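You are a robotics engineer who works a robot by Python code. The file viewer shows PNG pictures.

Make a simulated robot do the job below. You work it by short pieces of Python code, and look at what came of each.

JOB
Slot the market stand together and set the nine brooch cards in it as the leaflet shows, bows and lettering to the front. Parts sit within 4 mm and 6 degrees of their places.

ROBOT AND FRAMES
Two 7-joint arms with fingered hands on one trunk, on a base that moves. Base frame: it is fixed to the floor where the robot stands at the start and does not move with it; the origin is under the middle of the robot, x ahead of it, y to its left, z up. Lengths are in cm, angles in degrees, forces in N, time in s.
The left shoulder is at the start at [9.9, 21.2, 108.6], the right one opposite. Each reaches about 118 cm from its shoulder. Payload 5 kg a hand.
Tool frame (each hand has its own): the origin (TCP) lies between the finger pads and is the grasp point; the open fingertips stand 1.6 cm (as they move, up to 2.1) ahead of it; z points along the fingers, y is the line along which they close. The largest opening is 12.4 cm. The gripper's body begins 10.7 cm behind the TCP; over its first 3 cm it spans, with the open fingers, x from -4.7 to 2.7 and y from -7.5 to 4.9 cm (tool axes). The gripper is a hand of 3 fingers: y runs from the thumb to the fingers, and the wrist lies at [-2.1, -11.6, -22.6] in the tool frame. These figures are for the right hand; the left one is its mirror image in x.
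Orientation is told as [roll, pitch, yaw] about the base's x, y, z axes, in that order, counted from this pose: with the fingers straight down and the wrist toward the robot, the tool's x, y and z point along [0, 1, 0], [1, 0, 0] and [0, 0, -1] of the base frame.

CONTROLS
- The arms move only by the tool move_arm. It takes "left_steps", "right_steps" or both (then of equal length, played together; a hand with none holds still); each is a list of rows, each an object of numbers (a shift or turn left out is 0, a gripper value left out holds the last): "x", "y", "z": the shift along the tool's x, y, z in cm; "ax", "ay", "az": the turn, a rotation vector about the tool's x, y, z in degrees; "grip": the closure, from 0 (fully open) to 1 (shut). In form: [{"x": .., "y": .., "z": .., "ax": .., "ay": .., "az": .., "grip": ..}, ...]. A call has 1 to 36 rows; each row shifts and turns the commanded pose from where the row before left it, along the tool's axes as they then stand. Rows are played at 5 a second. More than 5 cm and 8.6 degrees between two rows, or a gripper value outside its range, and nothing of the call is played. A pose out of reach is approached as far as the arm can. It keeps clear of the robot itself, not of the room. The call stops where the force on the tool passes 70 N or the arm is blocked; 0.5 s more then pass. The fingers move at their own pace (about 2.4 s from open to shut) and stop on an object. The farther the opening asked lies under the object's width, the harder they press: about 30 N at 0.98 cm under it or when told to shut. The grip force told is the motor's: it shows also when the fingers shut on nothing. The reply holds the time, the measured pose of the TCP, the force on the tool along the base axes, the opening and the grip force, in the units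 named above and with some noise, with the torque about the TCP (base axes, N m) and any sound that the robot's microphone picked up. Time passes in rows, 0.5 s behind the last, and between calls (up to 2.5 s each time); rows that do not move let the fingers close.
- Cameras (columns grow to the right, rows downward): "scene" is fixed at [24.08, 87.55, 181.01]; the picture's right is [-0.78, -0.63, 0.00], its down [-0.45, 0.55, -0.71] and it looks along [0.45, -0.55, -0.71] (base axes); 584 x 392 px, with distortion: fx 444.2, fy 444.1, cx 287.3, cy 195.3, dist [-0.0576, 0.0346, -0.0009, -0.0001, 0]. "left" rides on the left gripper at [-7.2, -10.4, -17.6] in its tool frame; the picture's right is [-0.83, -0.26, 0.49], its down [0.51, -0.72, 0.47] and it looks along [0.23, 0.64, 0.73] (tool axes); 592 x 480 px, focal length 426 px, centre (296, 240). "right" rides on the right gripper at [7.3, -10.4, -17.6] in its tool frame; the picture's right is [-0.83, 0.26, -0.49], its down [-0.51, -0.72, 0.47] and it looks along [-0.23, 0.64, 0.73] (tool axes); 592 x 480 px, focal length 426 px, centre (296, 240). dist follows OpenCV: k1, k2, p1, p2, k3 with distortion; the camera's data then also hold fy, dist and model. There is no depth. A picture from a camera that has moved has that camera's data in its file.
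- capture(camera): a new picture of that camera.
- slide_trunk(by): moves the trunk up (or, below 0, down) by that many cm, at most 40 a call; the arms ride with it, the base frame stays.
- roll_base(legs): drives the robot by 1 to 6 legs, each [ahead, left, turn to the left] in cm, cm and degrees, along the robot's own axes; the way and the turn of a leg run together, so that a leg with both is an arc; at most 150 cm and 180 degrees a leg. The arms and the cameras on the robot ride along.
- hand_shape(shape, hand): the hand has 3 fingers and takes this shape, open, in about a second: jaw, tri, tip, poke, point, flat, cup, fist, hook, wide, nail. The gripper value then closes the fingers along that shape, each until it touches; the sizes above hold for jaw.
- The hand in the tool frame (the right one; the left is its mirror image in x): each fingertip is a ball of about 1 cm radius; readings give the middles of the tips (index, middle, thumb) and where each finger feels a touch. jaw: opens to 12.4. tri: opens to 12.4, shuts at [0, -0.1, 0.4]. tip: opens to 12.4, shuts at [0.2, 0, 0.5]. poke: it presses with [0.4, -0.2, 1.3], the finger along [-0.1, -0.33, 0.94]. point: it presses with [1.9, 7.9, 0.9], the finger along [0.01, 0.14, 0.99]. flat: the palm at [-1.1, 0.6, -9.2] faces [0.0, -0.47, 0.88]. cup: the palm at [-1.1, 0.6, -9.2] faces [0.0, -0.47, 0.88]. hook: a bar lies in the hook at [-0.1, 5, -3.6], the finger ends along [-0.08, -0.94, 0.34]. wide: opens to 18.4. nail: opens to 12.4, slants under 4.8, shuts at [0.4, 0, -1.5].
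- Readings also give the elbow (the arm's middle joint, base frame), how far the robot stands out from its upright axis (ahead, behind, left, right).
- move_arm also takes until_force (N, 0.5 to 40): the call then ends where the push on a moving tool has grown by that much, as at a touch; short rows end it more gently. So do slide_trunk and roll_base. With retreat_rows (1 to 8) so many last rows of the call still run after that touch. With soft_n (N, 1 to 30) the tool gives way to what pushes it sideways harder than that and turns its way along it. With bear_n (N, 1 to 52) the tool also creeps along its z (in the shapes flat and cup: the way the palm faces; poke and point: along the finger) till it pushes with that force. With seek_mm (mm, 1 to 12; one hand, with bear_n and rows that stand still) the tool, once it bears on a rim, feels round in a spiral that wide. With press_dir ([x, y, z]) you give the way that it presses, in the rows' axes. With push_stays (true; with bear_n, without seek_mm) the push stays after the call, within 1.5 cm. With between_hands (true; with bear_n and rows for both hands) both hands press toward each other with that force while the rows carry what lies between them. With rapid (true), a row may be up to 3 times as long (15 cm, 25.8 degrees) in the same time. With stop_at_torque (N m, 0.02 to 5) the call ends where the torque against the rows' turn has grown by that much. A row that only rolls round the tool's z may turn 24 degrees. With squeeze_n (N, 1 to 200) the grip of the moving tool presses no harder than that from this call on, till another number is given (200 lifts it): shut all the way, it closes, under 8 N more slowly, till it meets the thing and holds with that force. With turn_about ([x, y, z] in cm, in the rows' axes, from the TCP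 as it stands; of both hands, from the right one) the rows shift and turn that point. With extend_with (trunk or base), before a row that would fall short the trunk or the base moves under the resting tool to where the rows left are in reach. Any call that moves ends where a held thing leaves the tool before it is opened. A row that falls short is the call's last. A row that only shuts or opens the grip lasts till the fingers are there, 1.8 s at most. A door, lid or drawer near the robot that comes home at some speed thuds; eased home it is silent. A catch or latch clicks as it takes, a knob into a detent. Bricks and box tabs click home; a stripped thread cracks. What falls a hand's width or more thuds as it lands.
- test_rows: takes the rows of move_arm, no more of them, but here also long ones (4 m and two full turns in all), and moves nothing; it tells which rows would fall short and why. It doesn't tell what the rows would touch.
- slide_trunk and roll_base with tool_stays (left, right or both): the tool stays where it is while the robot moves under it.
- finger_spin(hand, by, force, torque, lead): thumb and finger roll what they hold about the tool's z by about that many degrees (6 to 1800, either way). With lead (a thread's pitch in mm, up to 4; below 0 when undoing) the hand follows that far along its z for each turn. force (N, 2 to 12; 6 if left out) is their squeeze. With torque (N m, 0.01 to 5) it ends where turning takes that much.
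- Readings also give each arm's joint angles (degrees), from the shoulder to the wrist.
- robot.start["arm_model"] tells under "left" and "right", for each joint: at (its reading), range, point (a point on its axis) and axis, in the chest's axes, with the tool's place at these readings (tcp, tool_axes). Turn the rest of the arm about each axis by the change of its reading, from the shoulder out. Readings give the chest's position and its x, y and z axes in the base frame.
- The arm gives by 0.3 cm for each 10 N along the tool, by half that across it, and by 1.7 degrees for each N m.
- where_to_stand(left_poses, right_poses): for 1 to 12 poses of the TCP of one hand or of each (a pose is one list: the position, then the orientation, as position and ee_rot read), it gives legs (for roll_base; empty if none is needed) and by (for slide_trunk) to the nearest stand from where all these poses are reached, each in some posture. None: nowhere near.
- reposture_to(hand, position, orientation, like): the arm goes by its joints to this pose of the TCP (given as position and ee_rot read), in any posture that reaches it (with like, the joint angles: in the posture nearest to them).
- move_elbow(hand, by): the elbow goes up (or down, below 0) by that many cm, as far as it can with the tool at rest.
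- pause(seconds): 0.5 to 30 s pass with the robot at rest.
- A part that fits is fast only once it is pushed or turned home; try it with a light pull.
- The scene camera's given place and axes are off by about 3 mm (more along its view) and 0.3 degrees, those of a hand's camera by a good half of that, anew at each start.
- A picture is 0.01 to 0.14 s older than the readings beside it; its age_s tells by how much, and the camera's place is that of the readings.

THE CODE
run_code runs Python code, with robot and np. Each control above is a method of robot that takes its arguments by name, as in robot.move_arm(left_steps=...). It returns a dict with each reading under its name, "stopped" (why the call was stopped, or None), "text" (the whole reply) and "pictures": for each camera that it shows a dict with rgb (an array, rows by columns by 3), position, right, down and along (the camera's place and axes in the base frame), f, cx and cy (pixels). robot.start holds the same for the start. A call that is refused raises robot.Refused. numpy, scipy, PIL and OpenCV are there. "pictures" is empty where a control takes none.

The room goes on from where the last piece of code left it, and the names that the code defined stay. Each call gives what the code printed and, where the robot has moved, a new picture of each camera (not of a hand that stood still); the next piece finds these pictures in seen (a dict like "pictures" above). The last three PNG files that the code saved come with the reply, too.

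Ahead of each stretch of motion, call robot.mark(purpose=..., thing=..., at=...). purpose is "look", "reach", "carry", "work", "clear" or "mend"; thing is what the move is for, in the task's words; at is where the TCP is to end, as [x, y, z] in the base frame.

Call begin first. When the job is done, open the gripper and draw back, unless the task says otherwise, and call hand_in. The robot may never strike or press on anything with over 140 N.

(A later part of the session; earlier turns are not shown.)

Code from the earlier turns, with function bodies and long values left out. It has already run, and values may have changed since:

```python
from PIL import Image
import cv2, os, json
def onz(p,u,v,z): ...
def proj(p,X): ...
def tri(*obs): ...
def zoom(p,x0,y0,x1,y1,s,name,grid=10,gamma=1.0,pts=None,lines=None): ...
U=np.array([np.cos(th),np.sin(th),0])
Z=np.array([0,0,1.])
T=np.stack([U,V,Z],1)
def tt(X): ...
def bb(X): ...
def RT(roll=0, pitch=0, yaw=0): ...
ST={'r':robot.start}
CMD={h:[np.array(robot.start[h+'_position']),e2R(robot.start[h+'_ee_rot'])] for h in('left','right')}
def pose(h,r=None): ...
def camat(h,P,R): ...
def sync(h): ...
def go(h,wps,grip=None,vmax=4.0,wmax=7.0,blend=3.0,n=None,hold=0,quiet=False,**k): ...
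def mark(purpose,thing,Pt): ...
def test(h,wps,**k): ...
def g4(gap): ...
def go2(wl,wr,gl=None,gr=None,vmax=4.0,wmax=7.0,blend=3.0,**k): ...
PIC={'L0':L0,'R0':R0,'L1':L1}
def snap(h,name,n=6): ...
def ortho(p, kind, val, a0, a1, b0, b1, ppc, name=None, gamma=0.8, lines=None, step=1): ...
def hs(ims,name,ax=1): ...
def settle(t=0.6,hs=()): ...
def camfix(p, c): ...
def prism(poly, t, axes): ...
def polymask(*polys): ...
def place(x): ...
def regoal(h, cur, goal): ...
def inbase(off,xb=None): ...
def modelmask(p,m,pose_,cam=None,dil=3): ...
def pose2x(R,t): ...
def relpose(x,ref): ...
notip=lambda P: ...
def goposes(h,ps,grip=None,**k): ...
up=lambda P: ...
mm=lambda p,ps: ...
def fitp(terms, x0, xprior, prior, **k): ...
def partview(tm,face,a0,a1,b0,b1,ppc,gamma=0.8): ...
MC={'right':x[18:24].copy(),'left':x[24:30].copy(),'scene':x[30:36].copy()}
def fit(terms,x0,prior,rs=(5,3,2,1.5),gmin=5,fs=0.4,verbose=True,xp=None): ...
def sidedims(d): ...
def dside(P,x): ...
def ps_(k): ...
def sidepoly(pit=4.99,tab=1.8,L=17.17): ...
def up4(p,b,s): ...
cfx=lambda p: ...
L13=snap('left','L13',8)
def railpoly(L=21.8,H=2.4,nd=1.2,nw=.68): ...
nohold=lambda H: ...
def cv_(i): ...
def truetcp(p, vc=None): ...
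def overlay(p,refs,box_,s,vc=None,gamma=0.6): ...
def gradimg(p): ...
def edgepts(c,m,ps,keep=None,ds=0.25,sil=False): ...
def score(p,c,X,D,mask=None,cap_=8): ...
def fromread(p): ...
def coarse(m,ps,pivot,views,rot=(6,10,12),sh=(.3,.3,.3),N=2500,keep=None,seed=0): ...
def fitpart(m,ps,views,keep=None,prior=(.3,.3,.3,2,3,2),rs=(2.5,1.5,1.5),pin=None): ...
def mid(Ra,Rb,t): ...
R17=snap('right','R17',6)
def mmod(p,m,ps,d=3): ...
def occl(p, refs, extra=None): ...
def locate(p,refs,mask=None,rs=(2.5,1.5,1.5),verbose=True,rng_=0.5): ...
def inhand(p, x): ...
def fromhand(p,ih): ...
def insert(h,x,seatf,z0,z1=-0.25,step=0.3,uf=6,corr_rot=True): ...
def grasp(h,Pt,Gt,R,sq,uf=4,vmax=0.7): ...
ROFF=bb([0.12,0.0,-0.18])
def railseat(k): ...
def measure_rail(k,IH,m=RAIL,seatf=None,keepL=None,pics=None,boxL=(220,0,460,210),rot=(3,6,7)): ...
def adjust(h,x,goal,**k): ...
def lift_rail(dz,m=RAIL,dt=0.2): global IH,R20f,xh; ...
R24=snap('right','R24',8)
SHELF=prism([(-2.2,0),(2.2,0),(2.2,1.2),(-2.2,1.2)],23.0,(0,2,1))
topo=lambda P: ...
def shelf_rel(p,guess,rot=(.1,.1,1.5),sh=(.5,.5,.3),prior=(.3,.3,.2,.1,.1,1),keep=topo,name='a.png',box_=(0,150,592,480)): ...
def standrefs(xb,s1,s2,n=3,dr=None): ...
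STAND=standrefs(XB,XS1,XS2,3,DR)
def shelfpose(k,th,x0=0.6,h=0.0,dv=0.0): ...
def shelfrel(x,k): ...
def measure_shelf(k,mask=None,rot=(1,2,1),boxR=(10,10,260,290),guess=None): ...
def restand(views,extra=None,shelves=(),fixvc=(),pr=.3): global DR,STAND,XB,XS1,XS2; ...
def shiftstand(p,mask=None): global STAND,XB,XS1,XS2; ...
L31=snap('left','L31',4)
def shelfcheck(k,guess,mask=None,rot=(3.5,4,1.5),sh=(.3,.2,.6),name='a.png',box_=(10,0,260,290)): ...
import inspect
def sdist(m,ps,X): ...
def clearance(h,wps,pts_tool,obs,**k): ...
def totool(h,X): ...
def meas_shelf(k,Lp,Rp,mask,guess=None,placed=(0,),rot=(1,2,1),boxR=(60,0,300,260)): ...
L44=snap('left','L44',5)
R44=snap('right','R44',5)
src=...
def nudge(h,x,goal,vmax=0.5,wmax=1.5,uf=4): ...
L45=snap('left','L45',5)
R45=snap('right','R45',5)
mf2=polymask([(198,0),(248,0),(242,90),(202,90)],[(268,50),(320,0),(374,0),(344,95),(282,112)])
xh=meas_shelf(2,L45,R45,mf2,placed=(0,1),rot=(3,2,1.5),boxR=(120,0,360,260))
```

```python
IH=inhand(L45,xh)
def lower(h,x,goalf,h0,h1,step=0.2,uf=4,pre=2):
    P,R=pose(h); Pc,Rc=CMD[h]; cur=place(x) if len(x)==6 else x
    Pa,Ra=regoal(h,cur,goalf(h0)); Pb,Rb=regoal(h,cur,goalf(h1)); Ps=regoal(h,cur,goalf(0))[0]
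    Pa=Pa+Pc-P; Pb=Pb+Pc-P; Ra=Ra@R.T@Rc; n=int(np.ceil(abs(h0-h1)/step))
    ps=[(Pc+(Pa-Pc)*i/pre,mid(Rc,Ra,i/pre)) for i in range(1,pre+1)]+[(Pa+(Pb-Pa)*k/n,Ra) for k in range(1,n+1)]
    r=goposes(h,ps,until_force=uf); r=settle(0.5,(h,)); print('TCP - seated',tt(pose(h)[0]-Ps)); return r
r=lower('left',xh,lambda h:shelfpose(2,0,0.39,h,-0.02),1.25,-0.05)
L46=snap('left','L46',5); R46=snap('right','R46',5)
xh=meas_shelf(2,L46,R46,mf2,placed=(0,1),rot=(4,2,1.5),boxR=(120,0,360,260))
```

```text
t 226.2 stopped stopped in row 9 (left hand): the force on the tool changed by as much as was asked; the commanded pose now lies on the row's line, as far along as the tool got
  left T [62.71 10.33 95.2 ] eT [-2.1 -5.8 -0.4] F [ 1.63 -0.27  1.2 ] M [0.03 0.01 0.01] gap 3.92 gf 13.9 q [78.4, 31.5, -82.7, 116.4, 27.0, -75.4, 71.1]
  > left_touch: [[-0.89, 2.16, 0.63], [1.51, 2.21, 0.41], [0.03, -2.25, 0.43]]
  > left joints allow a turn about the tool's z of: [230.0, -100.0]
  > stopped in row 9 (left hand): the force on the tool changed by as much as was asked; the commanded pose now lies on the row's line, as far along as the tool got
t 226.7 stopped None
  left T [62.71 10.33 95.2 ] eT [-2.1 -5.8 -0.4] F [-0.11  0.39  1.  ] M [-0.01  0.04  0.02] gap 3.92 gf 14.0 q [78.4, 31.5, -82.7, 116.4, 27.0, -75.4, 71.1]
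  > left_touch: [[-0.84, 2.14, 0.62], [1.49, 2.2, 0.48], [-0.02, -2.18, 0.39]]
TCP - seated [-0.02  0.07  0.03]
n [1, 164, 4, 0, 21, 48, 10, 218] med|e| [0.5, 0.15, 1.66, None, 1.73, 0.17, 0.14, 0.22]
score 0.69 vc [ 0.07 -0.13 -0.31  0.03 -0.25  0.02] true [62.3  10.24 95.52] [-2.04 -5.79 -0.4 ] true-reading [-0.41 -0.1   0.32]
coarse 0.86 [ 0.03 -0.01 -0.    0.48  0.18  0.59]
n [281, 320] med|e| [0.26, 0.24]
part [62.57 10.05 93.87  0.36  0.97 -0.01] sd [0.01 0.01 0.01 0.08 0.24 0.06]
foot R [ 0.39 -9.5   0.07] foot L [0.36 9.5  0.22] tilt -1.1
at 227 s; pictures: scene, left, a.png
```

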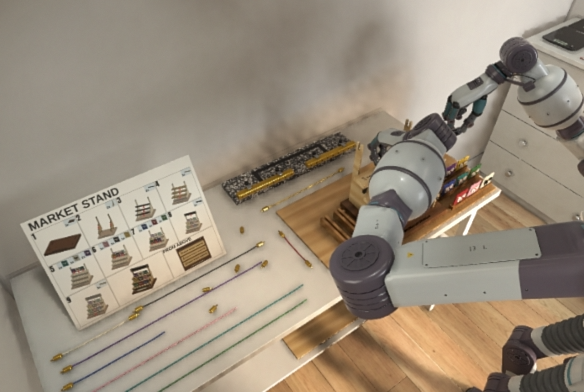

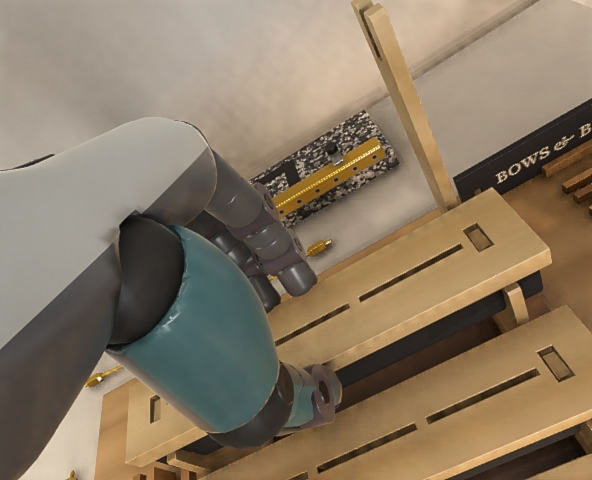

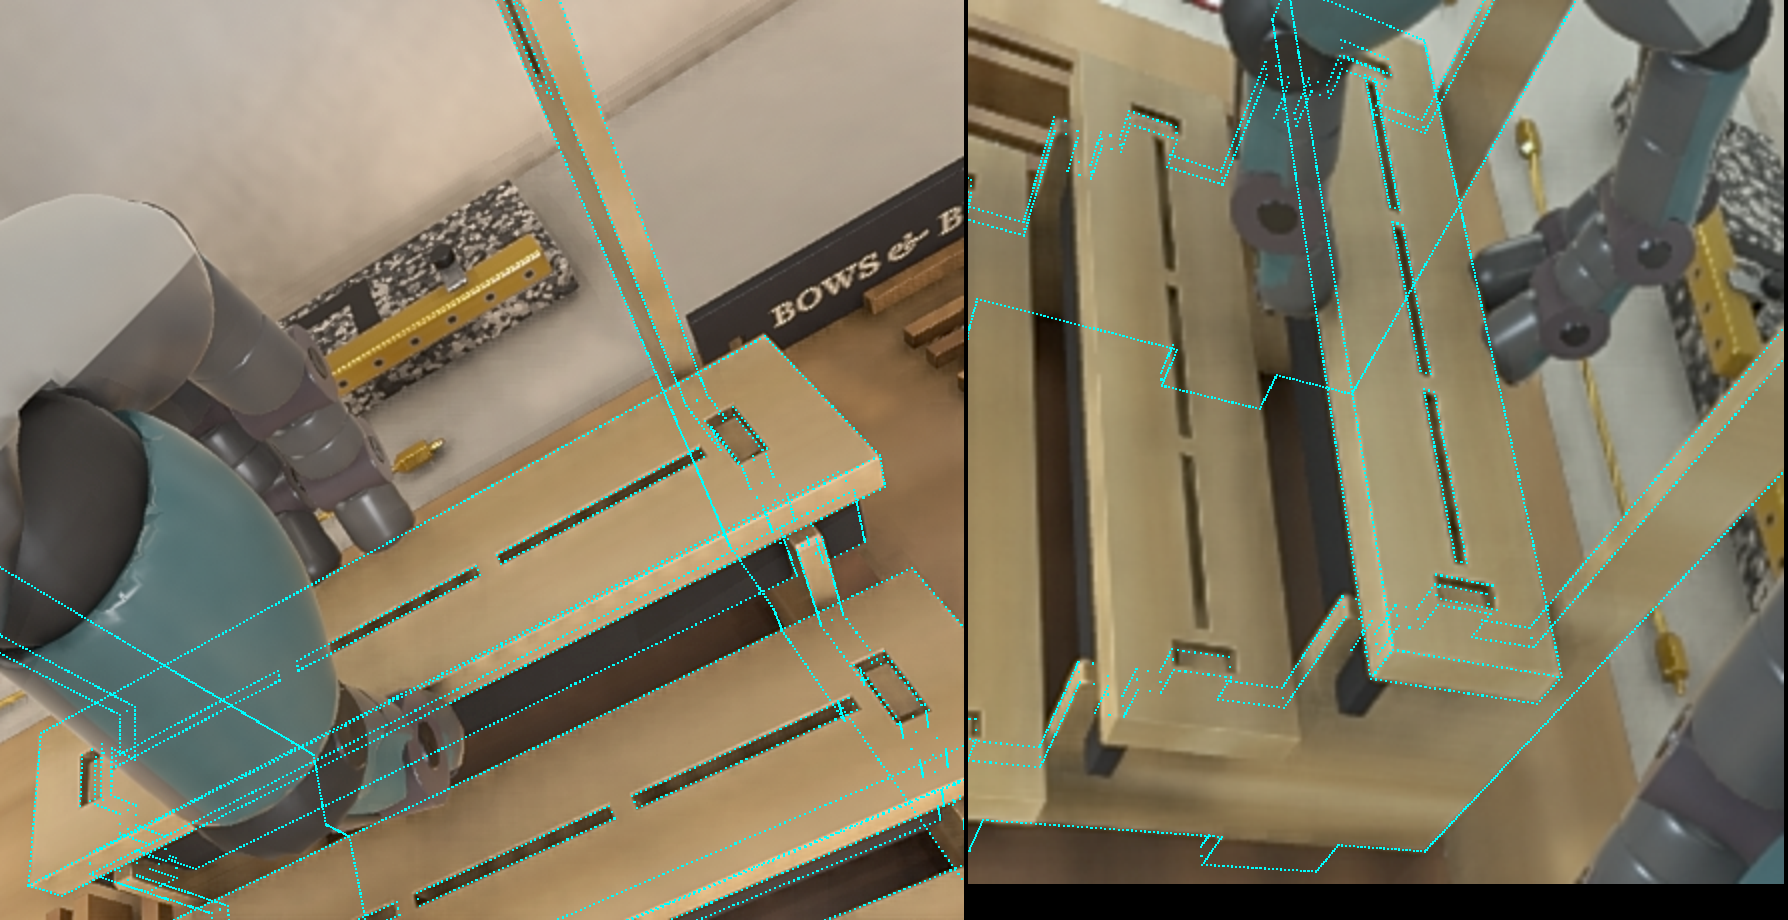

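```python
def slot(k,j): # j=0 left,1 mid,2 right -> point on the shelf's top
    R,t=shelfpose(k,0,0.39,0,-0.02); return t+R@np.array([0,5.95*(1-j),1.2])
pts=np.array([slot(k,j)+[0,s*2.6,dz] for k in range(3) for j in range(3) for s in(-1,1) for dz in(0,3)]+[[66.1,19.5,105.3],[66.1,0.5,105.3],[66.1,19.5,107],[48.3,16,82.8],[48.3,4,82.8]])
hm=cv2.dilate(L13['hm'].astype(np.uint8),np.ones((15,15),np.uint8))
res=[]
for u in range(58,72,2):
  for v in (31,33,35,37):
    for z in range(92,116,2):
      for pit in (0,-10,-20,-30):
        for yaw in (-70,-80,-90):
            c=dict(L46); c.update(camat('left',bb([u,v,z]),RT(0,pit,yaw))); px=proj(c,bb(pts) if False else pts@T.T)
            ok=(px[:,0]>12)&(px[:,0]<580)&(px[:,1]>12)&(px[:,1]<468)
            ok[ok]=hm[px[ok,1].astype(int),px[ok,0].astype(int)]==0
            cp=tt(c['position']); res.append((ok[:36].sum(),ok[36:].sum(),round(np.linalg.norm(cp-[57.6,10,91]),1),u,v,z,pit,yaw,cp.round(0)))
good=[r_ for r_ in res if r_[0]==36]; good.sort(key=lambda r_:(-r_[1],r_[2]))
for n_ in (5,4,3,2):
    for r_ in [g_ for g_ in good if g_[1]==n_][:6]: print(r_)
c=camfix(R46,MC['right']+R24['vc'])
zoom(R46,0,260,260,480,5.5,'a.png')
```

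```text
(np.int64(36), np.int64(5), np.float64(38.4), 60, 31, 92, -30, -70, array([ 47.,  45., 102.]))
(np.int64(36), np.int64(5), np.float64(38.4), 62, 31, 92, -20, -80, array([ 52.,  45., 105.]))
(np.int64(36), np.int64(5), np.float64(38.9), 64, 31, 94, -20, -80, array([ 54.,  45., 107.]))
(np.int64(36), np.int64(5), np.float64(39.0), 64, 31, 94, -10, -90, array([ 57.,  44., 110.]))
(np.int64(36), np.int64(5), np.float64(39.1), 64, 31, 92, -30, -80, array([ 54.,  47., 102.]))
(np.int64(36), np.int64(5), np.float64(39.4), 64, 31, 92, -20, -90, array([ 57.,  47., 105.]))
(np.int64(36), np.int64(4), np.float64(36.8), 62, 31, 94, -10, -70, array([ 51.,  41., 110.]))
(np.int64(36), np.int64(4), np.float64(37.0), 62, 31, 92, -20, -70, array([ 50.,  43., 105.]))
(np.int64(36), np.int64(4), np.float64(37.1), 62, 31, 92, -10, -80, array([ 53.,  43., 108.]))
(np.int64(36), np.int64(4), np.float64(37.2), 60, 31, 94, -10, -70, array([ 49.,  41., 110.]))
(np.int64(36), np.int64(4), np.float64(37.5), 60, 31, 92, -20, -70, array([ 48.,  43., 105.]))
(np.int64(36), np.int64(4), np.float64(37.6), 64, 31, 94, 0, -90, array([ 57.,  41., 112.]))
(np.int64(36), np.int64(3), np.float64(37.4), 64, 31, 94, -20, -70, array([ 52.,  43., 107.]))
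(np.int64(36), np.int64(3), np.float64(37.5), 64, 31, 92, -30, -70, array([ 51.,  45., 102.]))
(np.int64(36), np.int64(3), np.float64(37.5), 64, 31, 96, -10, -70, array([ 53.,  41., 112.]))
(np.int64(36), np.int64(3), np.float64(37.8), 62, 31, 94, -20, -70, array([ 50.,  43., 107.]))
(np.int64(36), np.int64(3), np.float64(38.1), 64, 31, 94, -30, -70, array([ 51.,  45., 104.]))
(np.int64(36), np.int64(3), np.float64(38.1), 66, 31, 92, -10, -90, array([ 59.,  44., 108.]))
(np.int64(36), np.int64(2), np.float64(36.6), 64, 31, 92, -20, -70, array([ 52.,  43., 105.]))
(np.int64(36), np.int64(2), np.float64(37.2), 66, 31, 92, -30, -70, array([ 53.,  45., 102.]))
(np.int64(36), np.int64(2), np.float64(37.2), 66, 31, 94, -20, -70, array([ 54.,  43., 107.]))
(np.int64(36), np.int64(2), np.float64(38.0), 66, 31, 92, -20, -80, array([ 56.,  45., 105.]))
(np.int64(36), np.int64(2), np.float64(38.0), 68, 31, 92, -20, -80, array([ 58.,  45., 105.]))
(np.int64(36), np.int64(2), np.float64(38.1), 66, 31, 96, -20, -70, array([ 54.,  43., 109.]))
at 227 s; pictures: a.png
```

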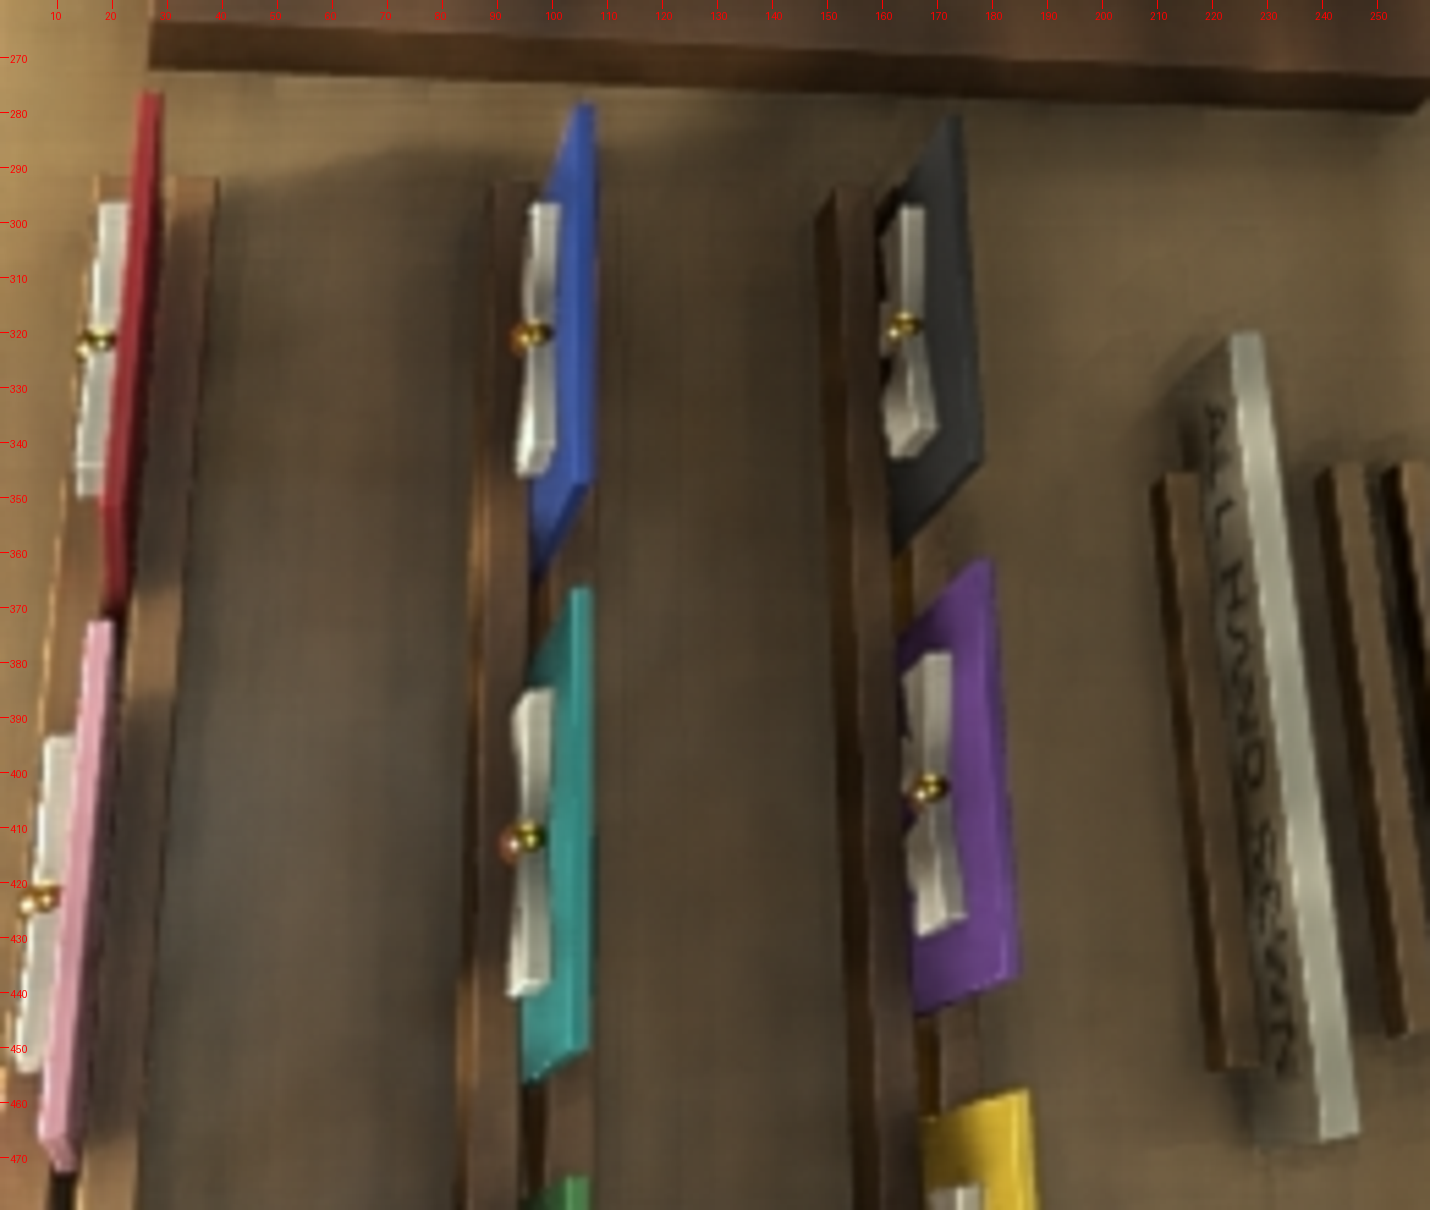

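```python
cards0=np.array([[u,v,86] for u in(57.5,52.4,47.3) for v in(-7.7,-14,-20.2)])
for n_,p in PIC.items():
    px=proj(p,cards0@T.T); d=(cards0@T.T-p['position'])@p['along']
    ok=(px[:,0]>0)&(px[:,0]<592)&(px[:,1]>0)&(px[:,1]<480)&(d>0)
    if ok.sum()>=3: print(n_,ok.astype(int),tt(p['position']).round(1),'vc' in p,p['hand'])
```

```text
R9 [1 1 0 1 1 0 0 0 0] [ 49.5 -18.1 118.4] False right
L9 [1 1 1 1 1 0 0 0 0] [ 44.3  41.4 107.3] False left
L10 [1 1 1 1 1 1 1 0 0] [ 44.2  30.2 105.6] False left
R10 [1 1 0 1 1 0 0 0 0] [ 49.4 -18.1 118.4] False right
L11 [1 1 1 1 1 1 1 0 0] [ 43.2  30.1 104.1] False left
R11 [1 1 0 1 1 0 0 0 0] [ 49.4 -18.1 118.4] False right
L12 [1 1 1 1 1 1 1 0 0] [ 43.2  30.2 101.8] False left
R12 [1 1 0 1 1 0 0 0 0] [ 49.4 -18.1 118.3] False right
L13 [1 1 1 1 0 0 0 0 0] [ 51.8  47.2 114.5] True left
R13 [1 1 0 1 1 0 0 0 0] [ 49.4 -18.1 118.4] True right
R17 [1 1 1 1 1 0 0 0 0] [ 38.6  18.8 104.6] True right
L17 [1 1 1 1 0 0 0 0 0] [ 51.8  47.2 114.6] True left
L18 [1 1 1 1 0 0 0 0 0] [ 51.8  47.2 114.6] False left
tmpR [1 1 0 1 1 0 1 1 0] [ 47.1 -19.2 118.7] True right
R24 [1 1 0 1 1 0 1 1 0] [ 47.1 -19.2 118.7] True right
L24 [1 1 1 1 0 0 0 0 0] [ 51.8  47.2 114.6] True left
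R27 [1 1 0 1 1 0 1 1 0] [ 47.1 -19.2 118.7] True right
R29 [1 1 0 1 1 0 1 1 0] [ 47.1 -19.2 118.7] False right
R30 [1 1 0 1 1 0 1 1 0] [ 47.1 -19.2 118.7] True right
L31 [1 1 1 1 1 1 1 1 1] [ 39.5  33.1 105.8] True left
R35 [1 1 0 1 1 0 1 1 0] [ 47.1 -19.2 118.7] True right
R36 [1 1 0 1 1 0 1 1 0] [ 47.1 -19.2 118.7] True right
R37 [1 1 0 1 1 0 1 1 0] [ 47.1 -19.2 118.7] True right
R38 [1 1 0 1 1 0 1 1 0] [ 47.1 -19.2 118.7] True right
R44 [1 1 0 1 1 0 1 1 0] [ 47.1 -19.2 118.7] True right
R45 [1 1 0 1 1 0 1 1 0] [ 47.1 -19.2 118.7] True right
R46 [1 1 0 1 1 0 1 1 0] [ 47.1 -19.2 118.7] True right
at 227 s; pictures: none, as the robot has not moved
```

```python
for n_,f_ in (('R17','a.png'),('L31','b.png')):
    p=PIC[n_]; px=proj(p,cards0@T.T); x0,y0=np.maximum(px.min(0)-45,0).astype(int); x1,y1=np.minimum(px.max(0)+55,[592,480]).astype(int)
    print(n_,x0,y0,x1,y1); zoom(p,x0,y0,x1,y1,6,f_)
```

```text
R17 433 300 592 480
L31 95 0 275 193
at 227 s; pictures: a.png, b.png
```

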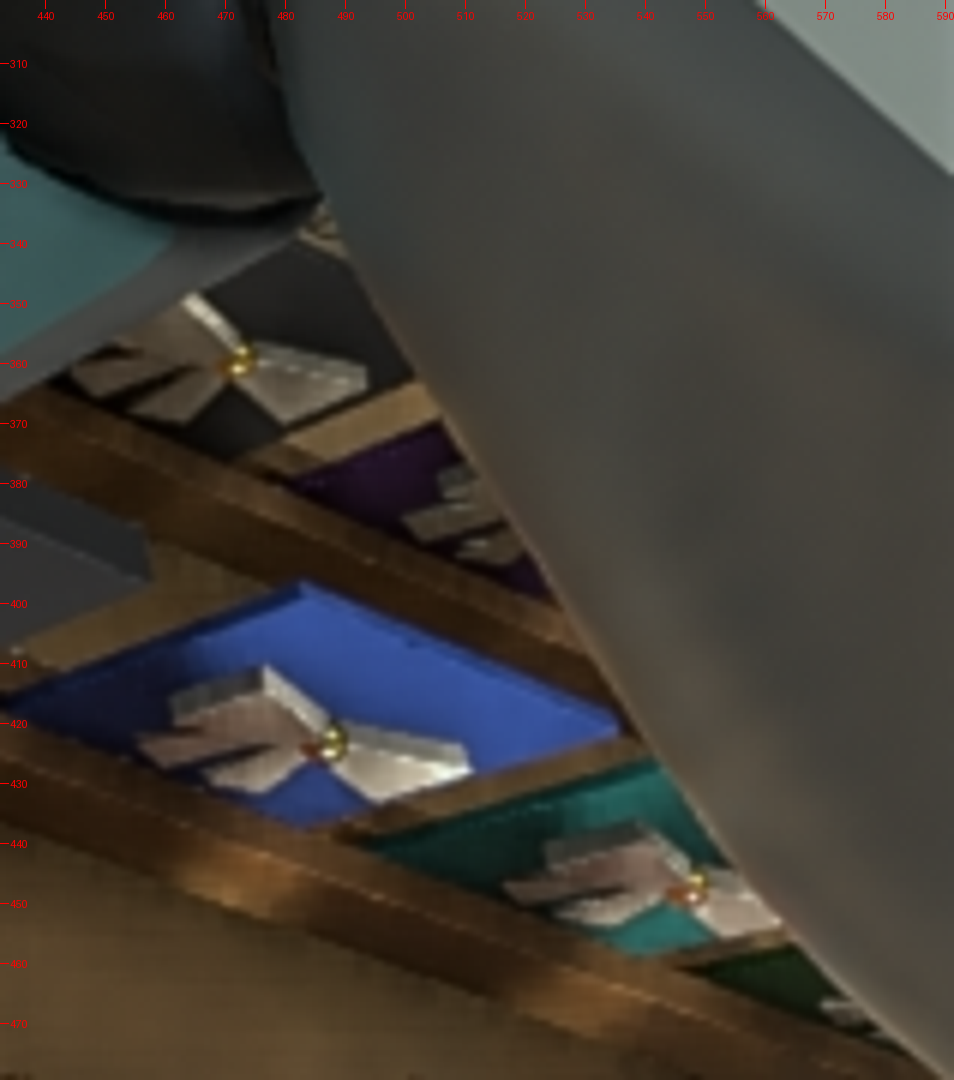

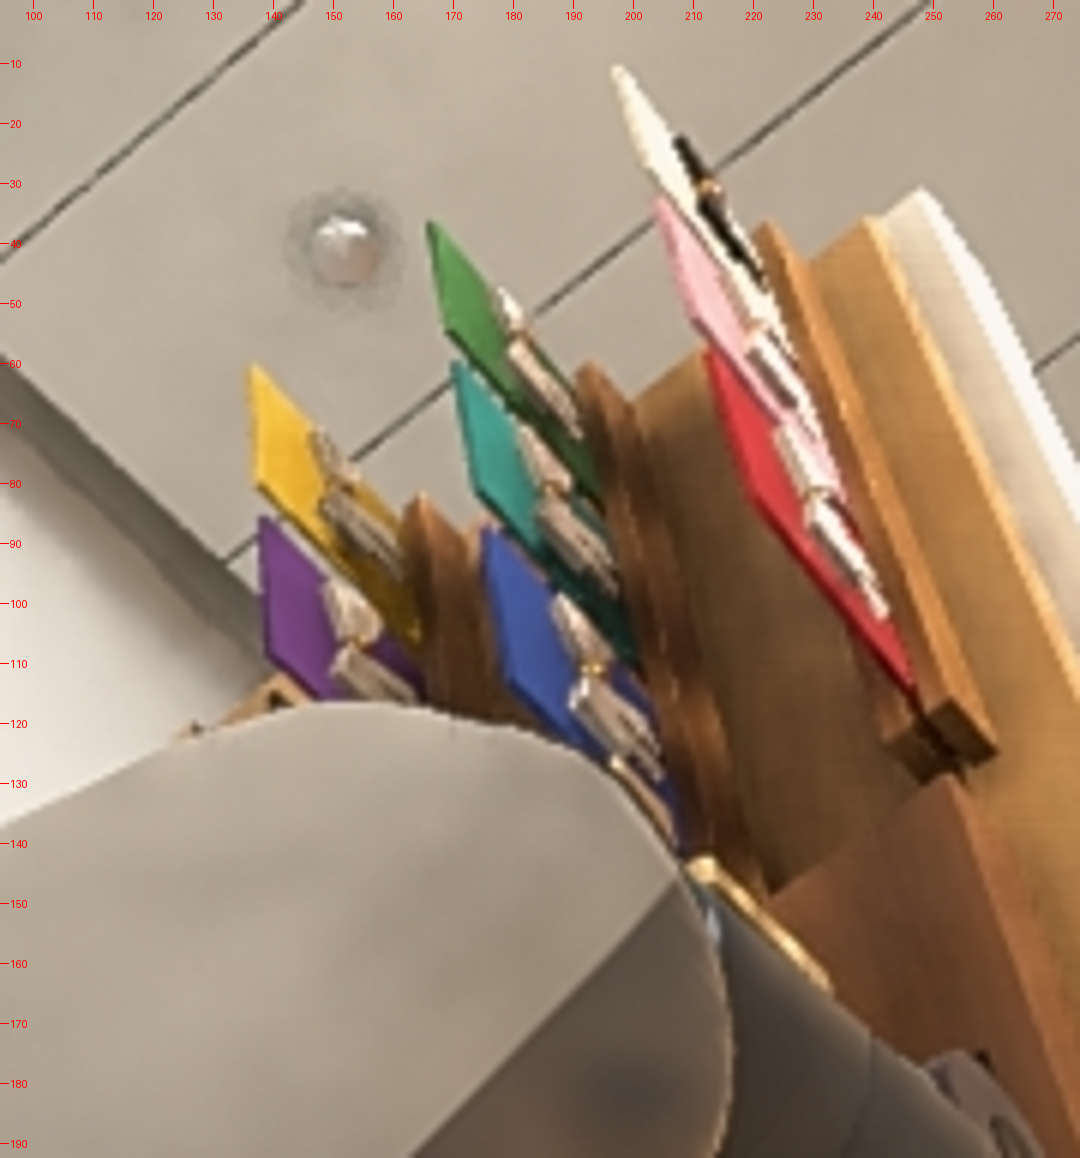

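```python
cR=camfix(R46,MC['right']+R24['vc']); cL=camfix(L31,MC['left']+L31['vc']); c17=camfix(R17,MC['right']+R17['vc'])
zr=lambda a,b:(a/5.5-0.5,260+b/5.5-0.5); zl=lambda a,b:(95+a/6-0.5,b/6-0.5); z17=lambda a,b:(433+a/6-.5,300+b/6-.5)
obs={'red L':[(cR,*zr(152,94)),(cL,*zl(753,502))],'red R':[(cR,*zr(113,505)),(cL,*zl(706,345))],
'pink L':[(cR,*zr(100,622)),(cL,*zl(695,320))],'pink R':[(cR,*zr(52,1135)),(cL,*zl(658,200))],
'blue L':[(cR,*zr(587,104)),(cL,*zl(507,678)),(c17,*z17(303,582))],'blue R':[(cR,*zr(584,484)),(cL,*zl(484,527)),(c17,*z17(620,722))],
'teal L':[(cR,*zr(581,589)),(cL,*zl(477,492))],'teal R':[(cR,*zr(580,1051)),(cL,*zl(455,362))],
'green L':[(cR,*zr(578,1178)),(cL,*zl(448,328))],
'purple L':[(cR,*zr(985,561)),(cL,*zl(268,655))],'purple R':[(cR,*zr(1014,975)),(cL,*zl(261,516))],
'yellow L':[(cR,*zr(1021,1090)),(cL,*zl(257,483))],
'blue knot':[(cR,*zr(535,333)),(cL,*zl(592,667)),(c17,*z17(330,742))]}
for k_,o_ in obs.items():
    X,e_=tri(*o_); print(k_,tt(X),e_)
for k_,o_ in {'black L':(cR,*zr(953,117)),'black R':(cR,*zr(978,462)),'green R':(cL,*zl(430,222)),'yellow R':(cL,*zl(252,366)),'cream R':(cL,*zl(616,67))}.items(): print(k_,tt(onz(*o_,86.45)))
ortho(c17,'u',52.3,-11.5,-4,81.5,87.5,110,'a.png',step=0.5); None
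```

```text
red L [47.16 -5.35 86.93] [0.02, 0.02]
red R [ 47.11 -10.54  87.1 ] [0.03, 0.03]
pink L [ 47.14 -11.82  87.01] [0.02, 0.02]
pink R [ 47.15 -16.99  87.  ] [0.02, 0.02]
blue L [52.14 -5.35 87.04] [0.03, 0.02, 0.04]
blue R [ 52.12 -10.54  86.99] [0.01, 0.03, 0.03]
teal L [ 52.13 -11.82  86.98] [0.03, 0.03]
teal R [ 52.14 -17.02  86.99] [0.02, 0.02]
green L [ 52.11 -18.31  87.08] [0.01, 0.01]
purple L [ 57.14 -11.83  86.98] [0.03, 0.03]
purple R [ 57.12 -16.98  87.02] [0.01, 0.01]
yellow L [ 57.11 -18.28  87.06] [0.02, 0.02]
blue knot [51.74 -7.9  85.05] [0.05, 0.03, 0.04]
black L [57.24 -5.15 86.45]
black R [ 57.26 -10.35  86.45]
green R [ 52.55 -25.24  86.45]
yellow R [ 57.68 -25.32  86.45]
cream R [ 47.39 -25.37  86.45]
at 227 s; pictures: a.png
```

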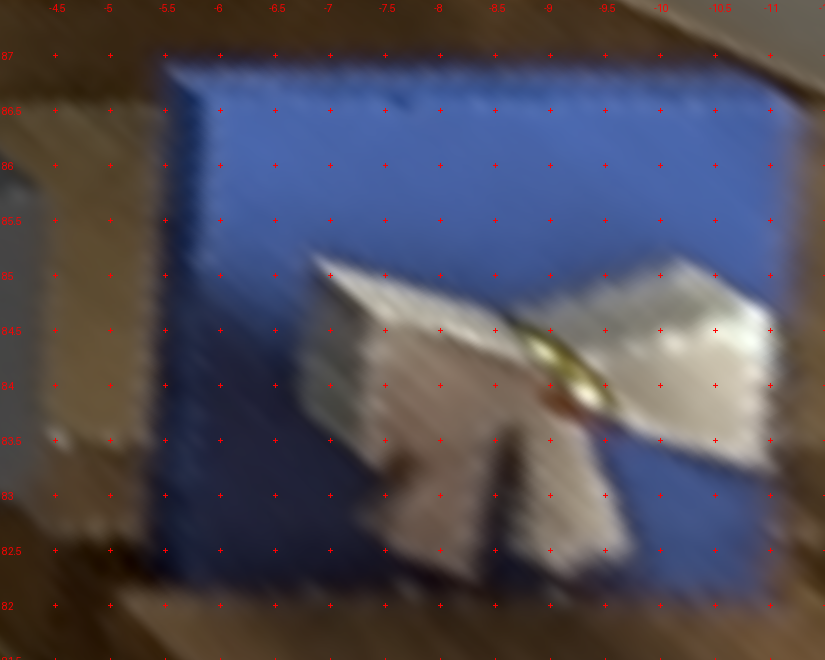

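```python
CU={'black':(57.13,-7.95),'purple':(57.13,-14.41),'yellow':(57.12,-20.88),'blue':(52.13,-7.95),'teal':(52.13,-14.42),'green':(52.12,-20.9),'red':(47.14,-7.95),'pink':(47.14,-14.41),'cream':(47.14,-20.88)}
RC=RT(0,-5,-7.5)
def cardgrasp(name,R=RC,d=0.75,dv=0.0):
    u,v=CU[name]; return np.array([u,v+dv,87.0-d])-tt(R@np.array([0.1,0,0.47]))+ROFF
Gp=cardgrasp('purple'); print(Gp)
mark('clear','top shelf',[64,32.5,94.5])
r=robot.move_arm(left_steps=[{'grip':g4(5.2)}]); ST['r']=r
sync('left'); sync('right'); P0,R0_=CMD['left']
RPK=RT(0,-10,-90)
wl=[(P0+Z*3.0-U*0.3,R0_),(bb([55.5,13,100]),RT(0,-6,-5)),(bb([54.5,26,99]),RT(0,-8,-40)),(bb([59,33,96]),RT(0,-10,-80)),(bb([64,32.5,94.5]),RPK)]
wr=[(bb([57.3,-14.3,95]),RT(0,-3,10)),(bb(Gp+[0,0,3.2]),RC)]
test('left',wl,vmax=3.5,blend=4); test('right',wr)
mark('reach','purple card',Gp+[0,0,3.2])
r=go2(wl,wr,gr=g4(1.5),vmax=3.5,blend=4)
settle(0.6,('left','right'))
L47=snap('left','L47',6); R47=snap('right','R47',6)
hs([up4(L47,(0,0,592,480),1.5),up4(R47,(0,0,592,480),1.5)],'a.png')
```

```text
[ 57.19 -14.54  86.54]
18 every row is in reach
12 every row is in reach
t 232.0 stopped None
  left T [63.91 32.39 94.2 ] eT [  0.  -10.2 -89.9] F [-0.43  0.81  0.  ] M [ 0.02  0.01 -0.01] gap 5.21 gf 0.1 q [85.6, 42.8, -82.0, 78.7, 124.0, -69.3, -82.2]
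  right T [ 57.22 -14.77  89.7 ] eT [-0.3 -5.  -7.5] F [-0.38  0.62  0.  ] M [ 0.02 -0.    0.02] gap 1.52 gf 0.0 q [7.9, 14.4, 0.5, 135.7, -5.2, -90.3, 27.7]
  > left joints allow a turn about the tool's z of: [110.0, -60.0]
  > right joints allow a turn about the tool's z of: [100.0, -270.0]
   left err T [-0.09 -0.11 -0.3 ] [-0.2 -0.   0.1]
   right err T [ 0.03 -0.23 -0.04] [-0.3   0.04 -0.03]
t 232.6 stopped None
  left T [63.9  32.42 94.18] eT [  0.1 -10.1 -89.8] F [-0.36 -0.2  -0.2 ] M [ 0.02 -0.    0.  ] gap 5.21 gf 0.1 q [85.6, 42.9, -82.0, 78.9, 123.9, -69.2, -82.1]
  right T [ 57.2  -14.76  89.69] eT [-0.3 -5.  -7.5] F [-0.36 -0.2   0.3 ] M [0.01 0.01 0.  ] gap 1.52 gf 0.1 q [7.9, 14.4, 0.5, 135.7, -5.2, -90.3, 27.7]
at 233 s; pictures: scene, right, left, a.png
```

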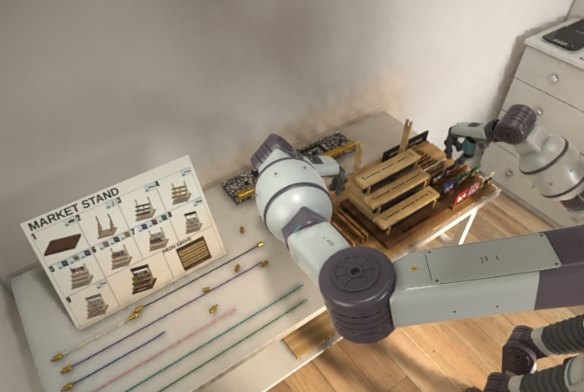

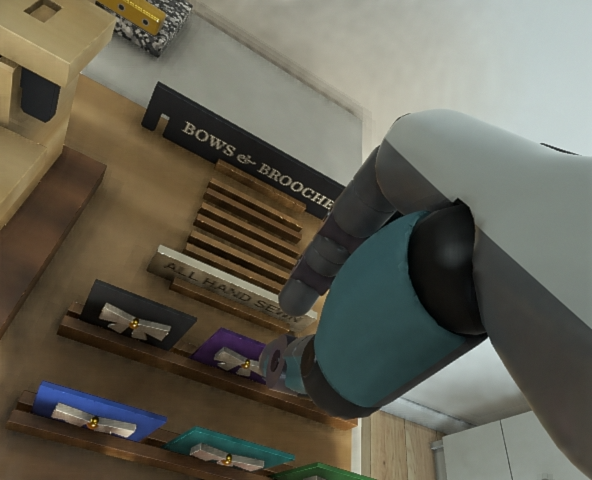

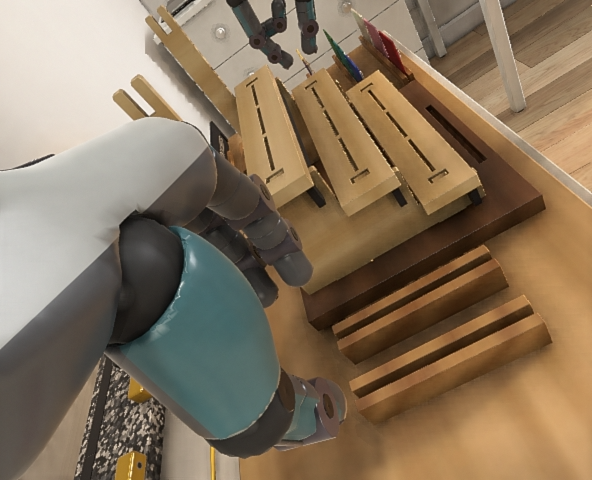

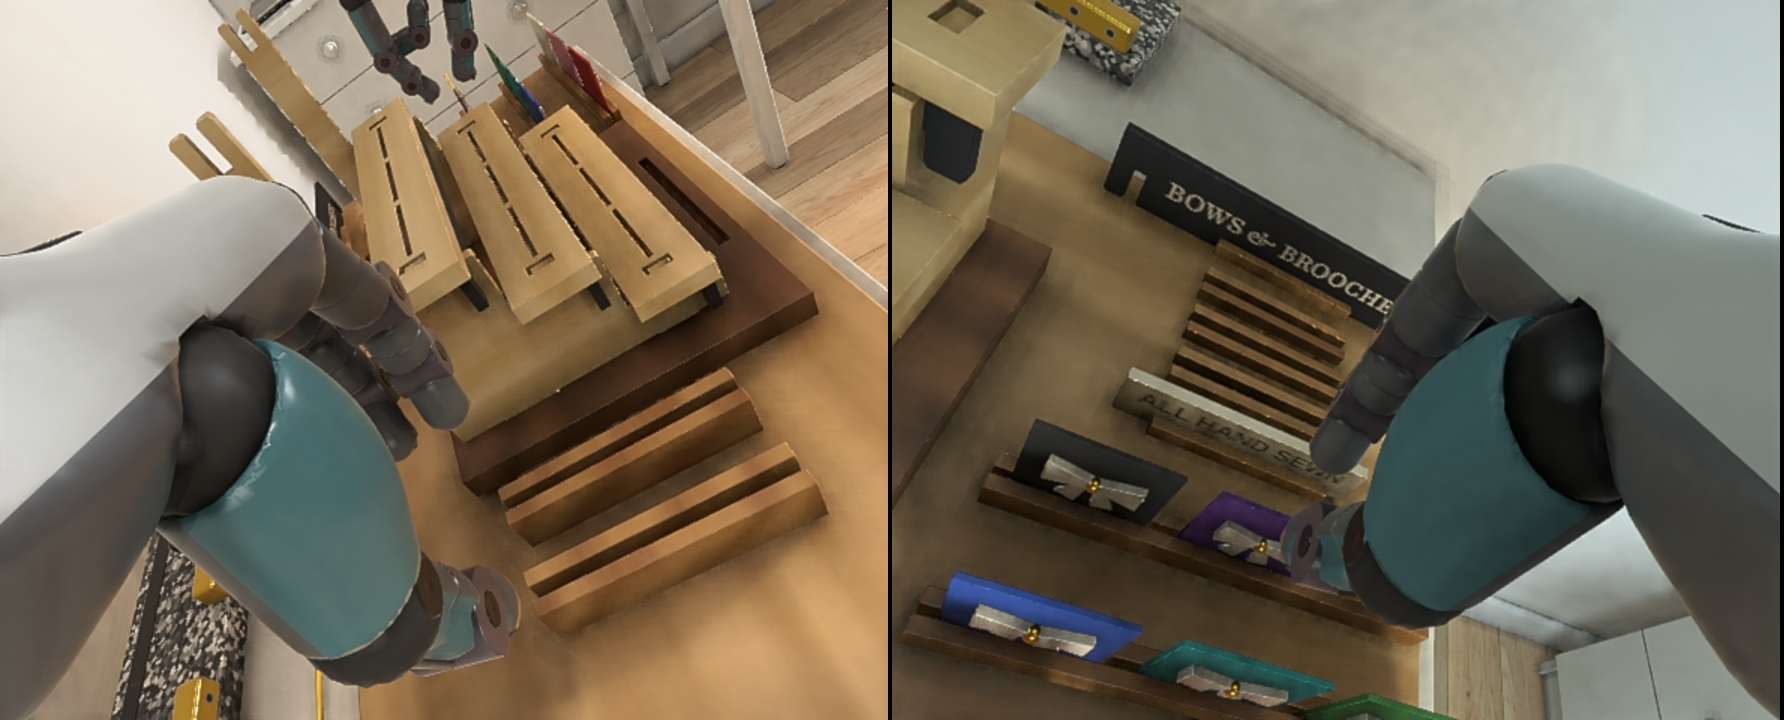

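```python
CARD=prism([(2.6,0),(-2.6,0),(-2.6,-6.0),(2.6,-6.0)],0.22,(1,2,0))
def SH(k): return shelfpose(k,0,0.39,0,-0.02)
FULL=STAND+[(SHELF,SH(j),None) for j in range(3)]
L47['hm']=L13['hm']
locate(L47,FULL)
im1=overlay(L47,FULL[1:3]+FULL[6:],(100,0,560,300),3.2,L47['vc'],0.8); Image.fromarray(im1).save('a.png')
top=lambda P:P[:,2]>-4.6
crefs=[(CARD,(np.eye(3),np.array([*CU[n_],87.0])),top) for n_ in('black','purple','blue','teal','green')]
locate(R47,crefs)
Image.fromarray(overlay(R47,crefs,(0,240,400,480),3.5,R47['vc'],0.7)).save('b.png')
```

```text
n [279, 179, 144, 3, 0, 138, 333, 337, 247] med|e| [0.18, 0.58, 0.83, 0.99, None, 0.46, 0.3, 0.16, 0.13]
score 0.69 vc [ 0.27 -0.04 -0.07 -0.04 -0.24  0.16] true [63.76 32.64 94.37] [  0.34  -9.91 -89.78] true-reading [-0.13  0.22  0.19]
n [68, 47, 76, 87, 49] med|e| [0.25, 0.55, 0.38, 0.49, 0.36]
score 0.76 vc [ 0.16  0.09 -0.11 -0.17  0.01 -0.06] true [ 57.   -14.78  89.97] [-0.3  -4.8  -7.57] true-reading [-0.2  -0.02  0.28]
at 233 s; pictures: a.png, b.png
```

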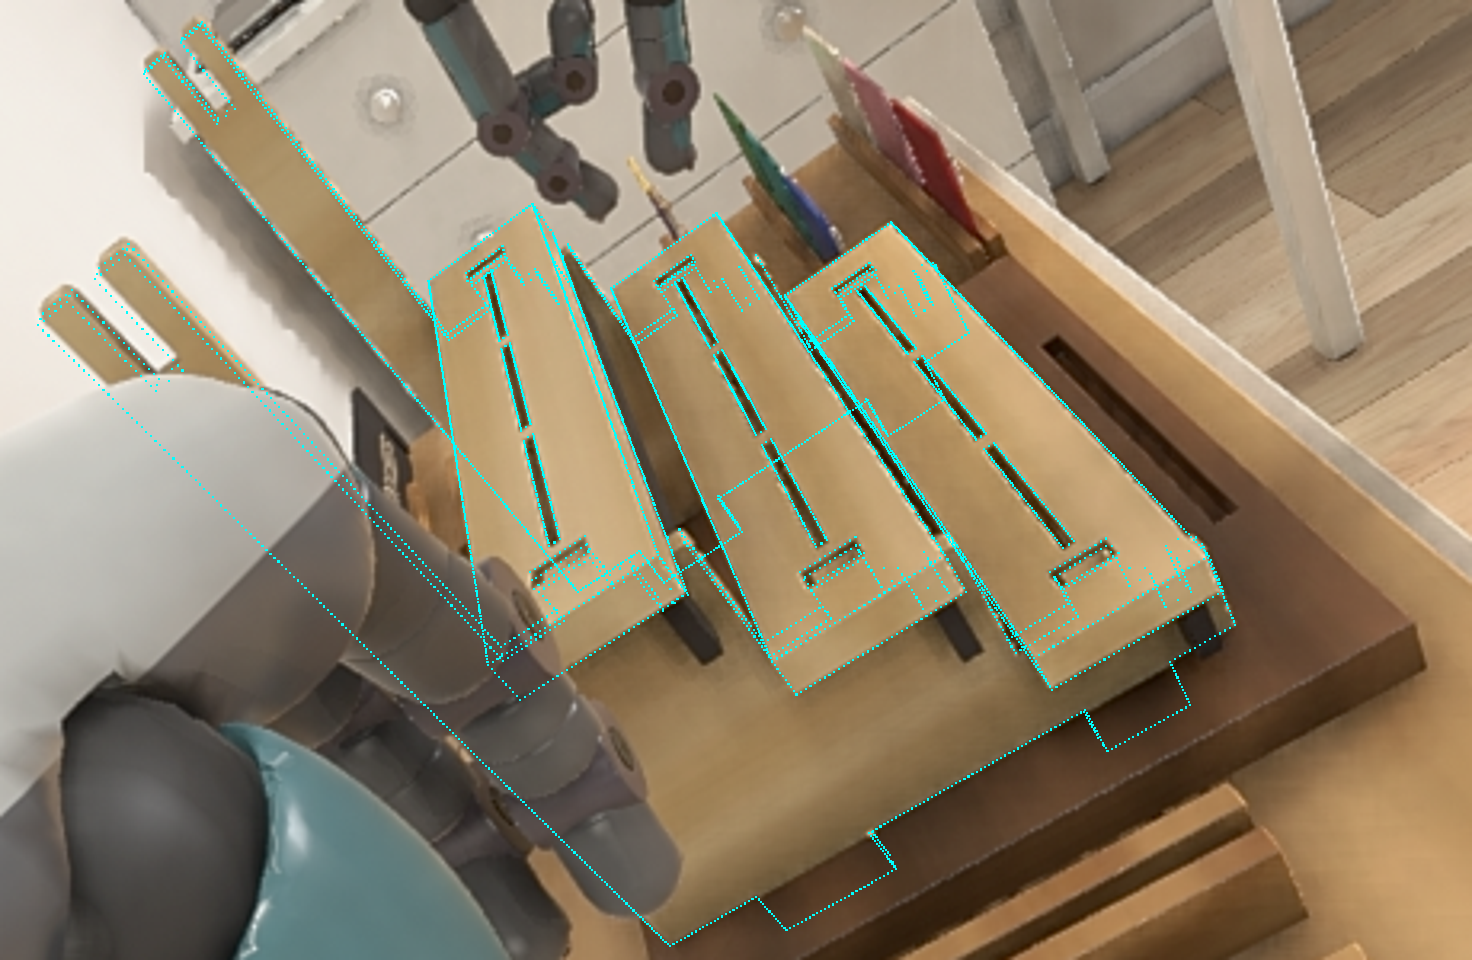

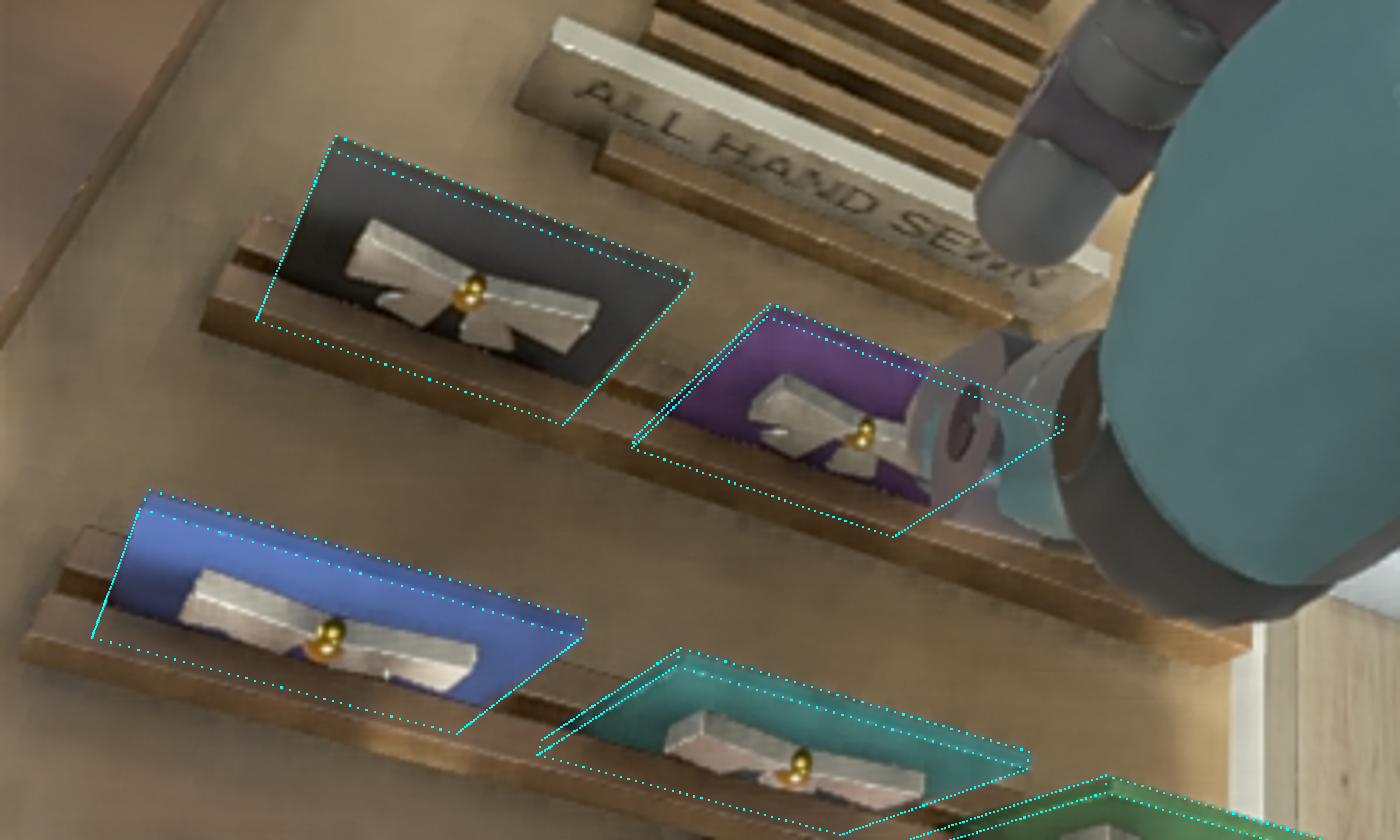

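```python
ROFF=np.array([0.18,0.0,-0.25])
Gp=cardgrasp('purple'); print(Gp)
mark('reach','purple card',Gp)
P,R=pose('right'); Pc,Rc=CMD['right']
r=go('right',[(Pc+bb(Gp)-P,RC)],vmax=1.0,until_force=4)
if not r['stopped']:
    r=robot.move_arm(right_steps=[{'grip':1.0}],squeeze_n=10); r=settle(0.5,('right',)); print(r['right_fingertips'])
L48=snap('left','L48',4); R48=snap('right','R48',5)
hs([up4(L48,(200,0,400,120),4),up4(R48,(100,250,350,450),4)],'a.png')
```

```text
[ 57.26 -14.5   86.47]
t 234.5 stopped None
  right T [ 57.29 -14.36  86.36] eT [-0.3 -5.  -7.5] F [ 0.44 -0.09 -0.4 ] M [-0.01 -0.    0.01] gap 1.52 gf 0.0 q [5.8, 13.7, -0.3, 132.9, -6.6, -85.5, 28.5]
  > right joints allow a turn about the tool's z of: [100.0, -270.0]
   err T [ 0.04 -0.08 -0.16] [-0.3   0.04 -0.03]
t 236.2 stopped None
  right T [ 57.26 -14.36  86.36] eT [-0.3 -4.9 -7.5] F [-2.03  0.58  0.5 ] M [ 0.04  0.09 -0.02] gap 0.0 gf 10.3 q [5.8, 13.7, -0.3, 132.9, -6.5, -85.6, 28.5]
  > right_touch: [[0.24, 0.17, 0.48], -, [0.1, -0.52, 0.96]]
[[0.3, 0.93, 0.48], [-1.23, -0.42, -6.59], [-0.01, -1.14, 0.37]]
at 236 s; pictures: scene, right, a.png
```

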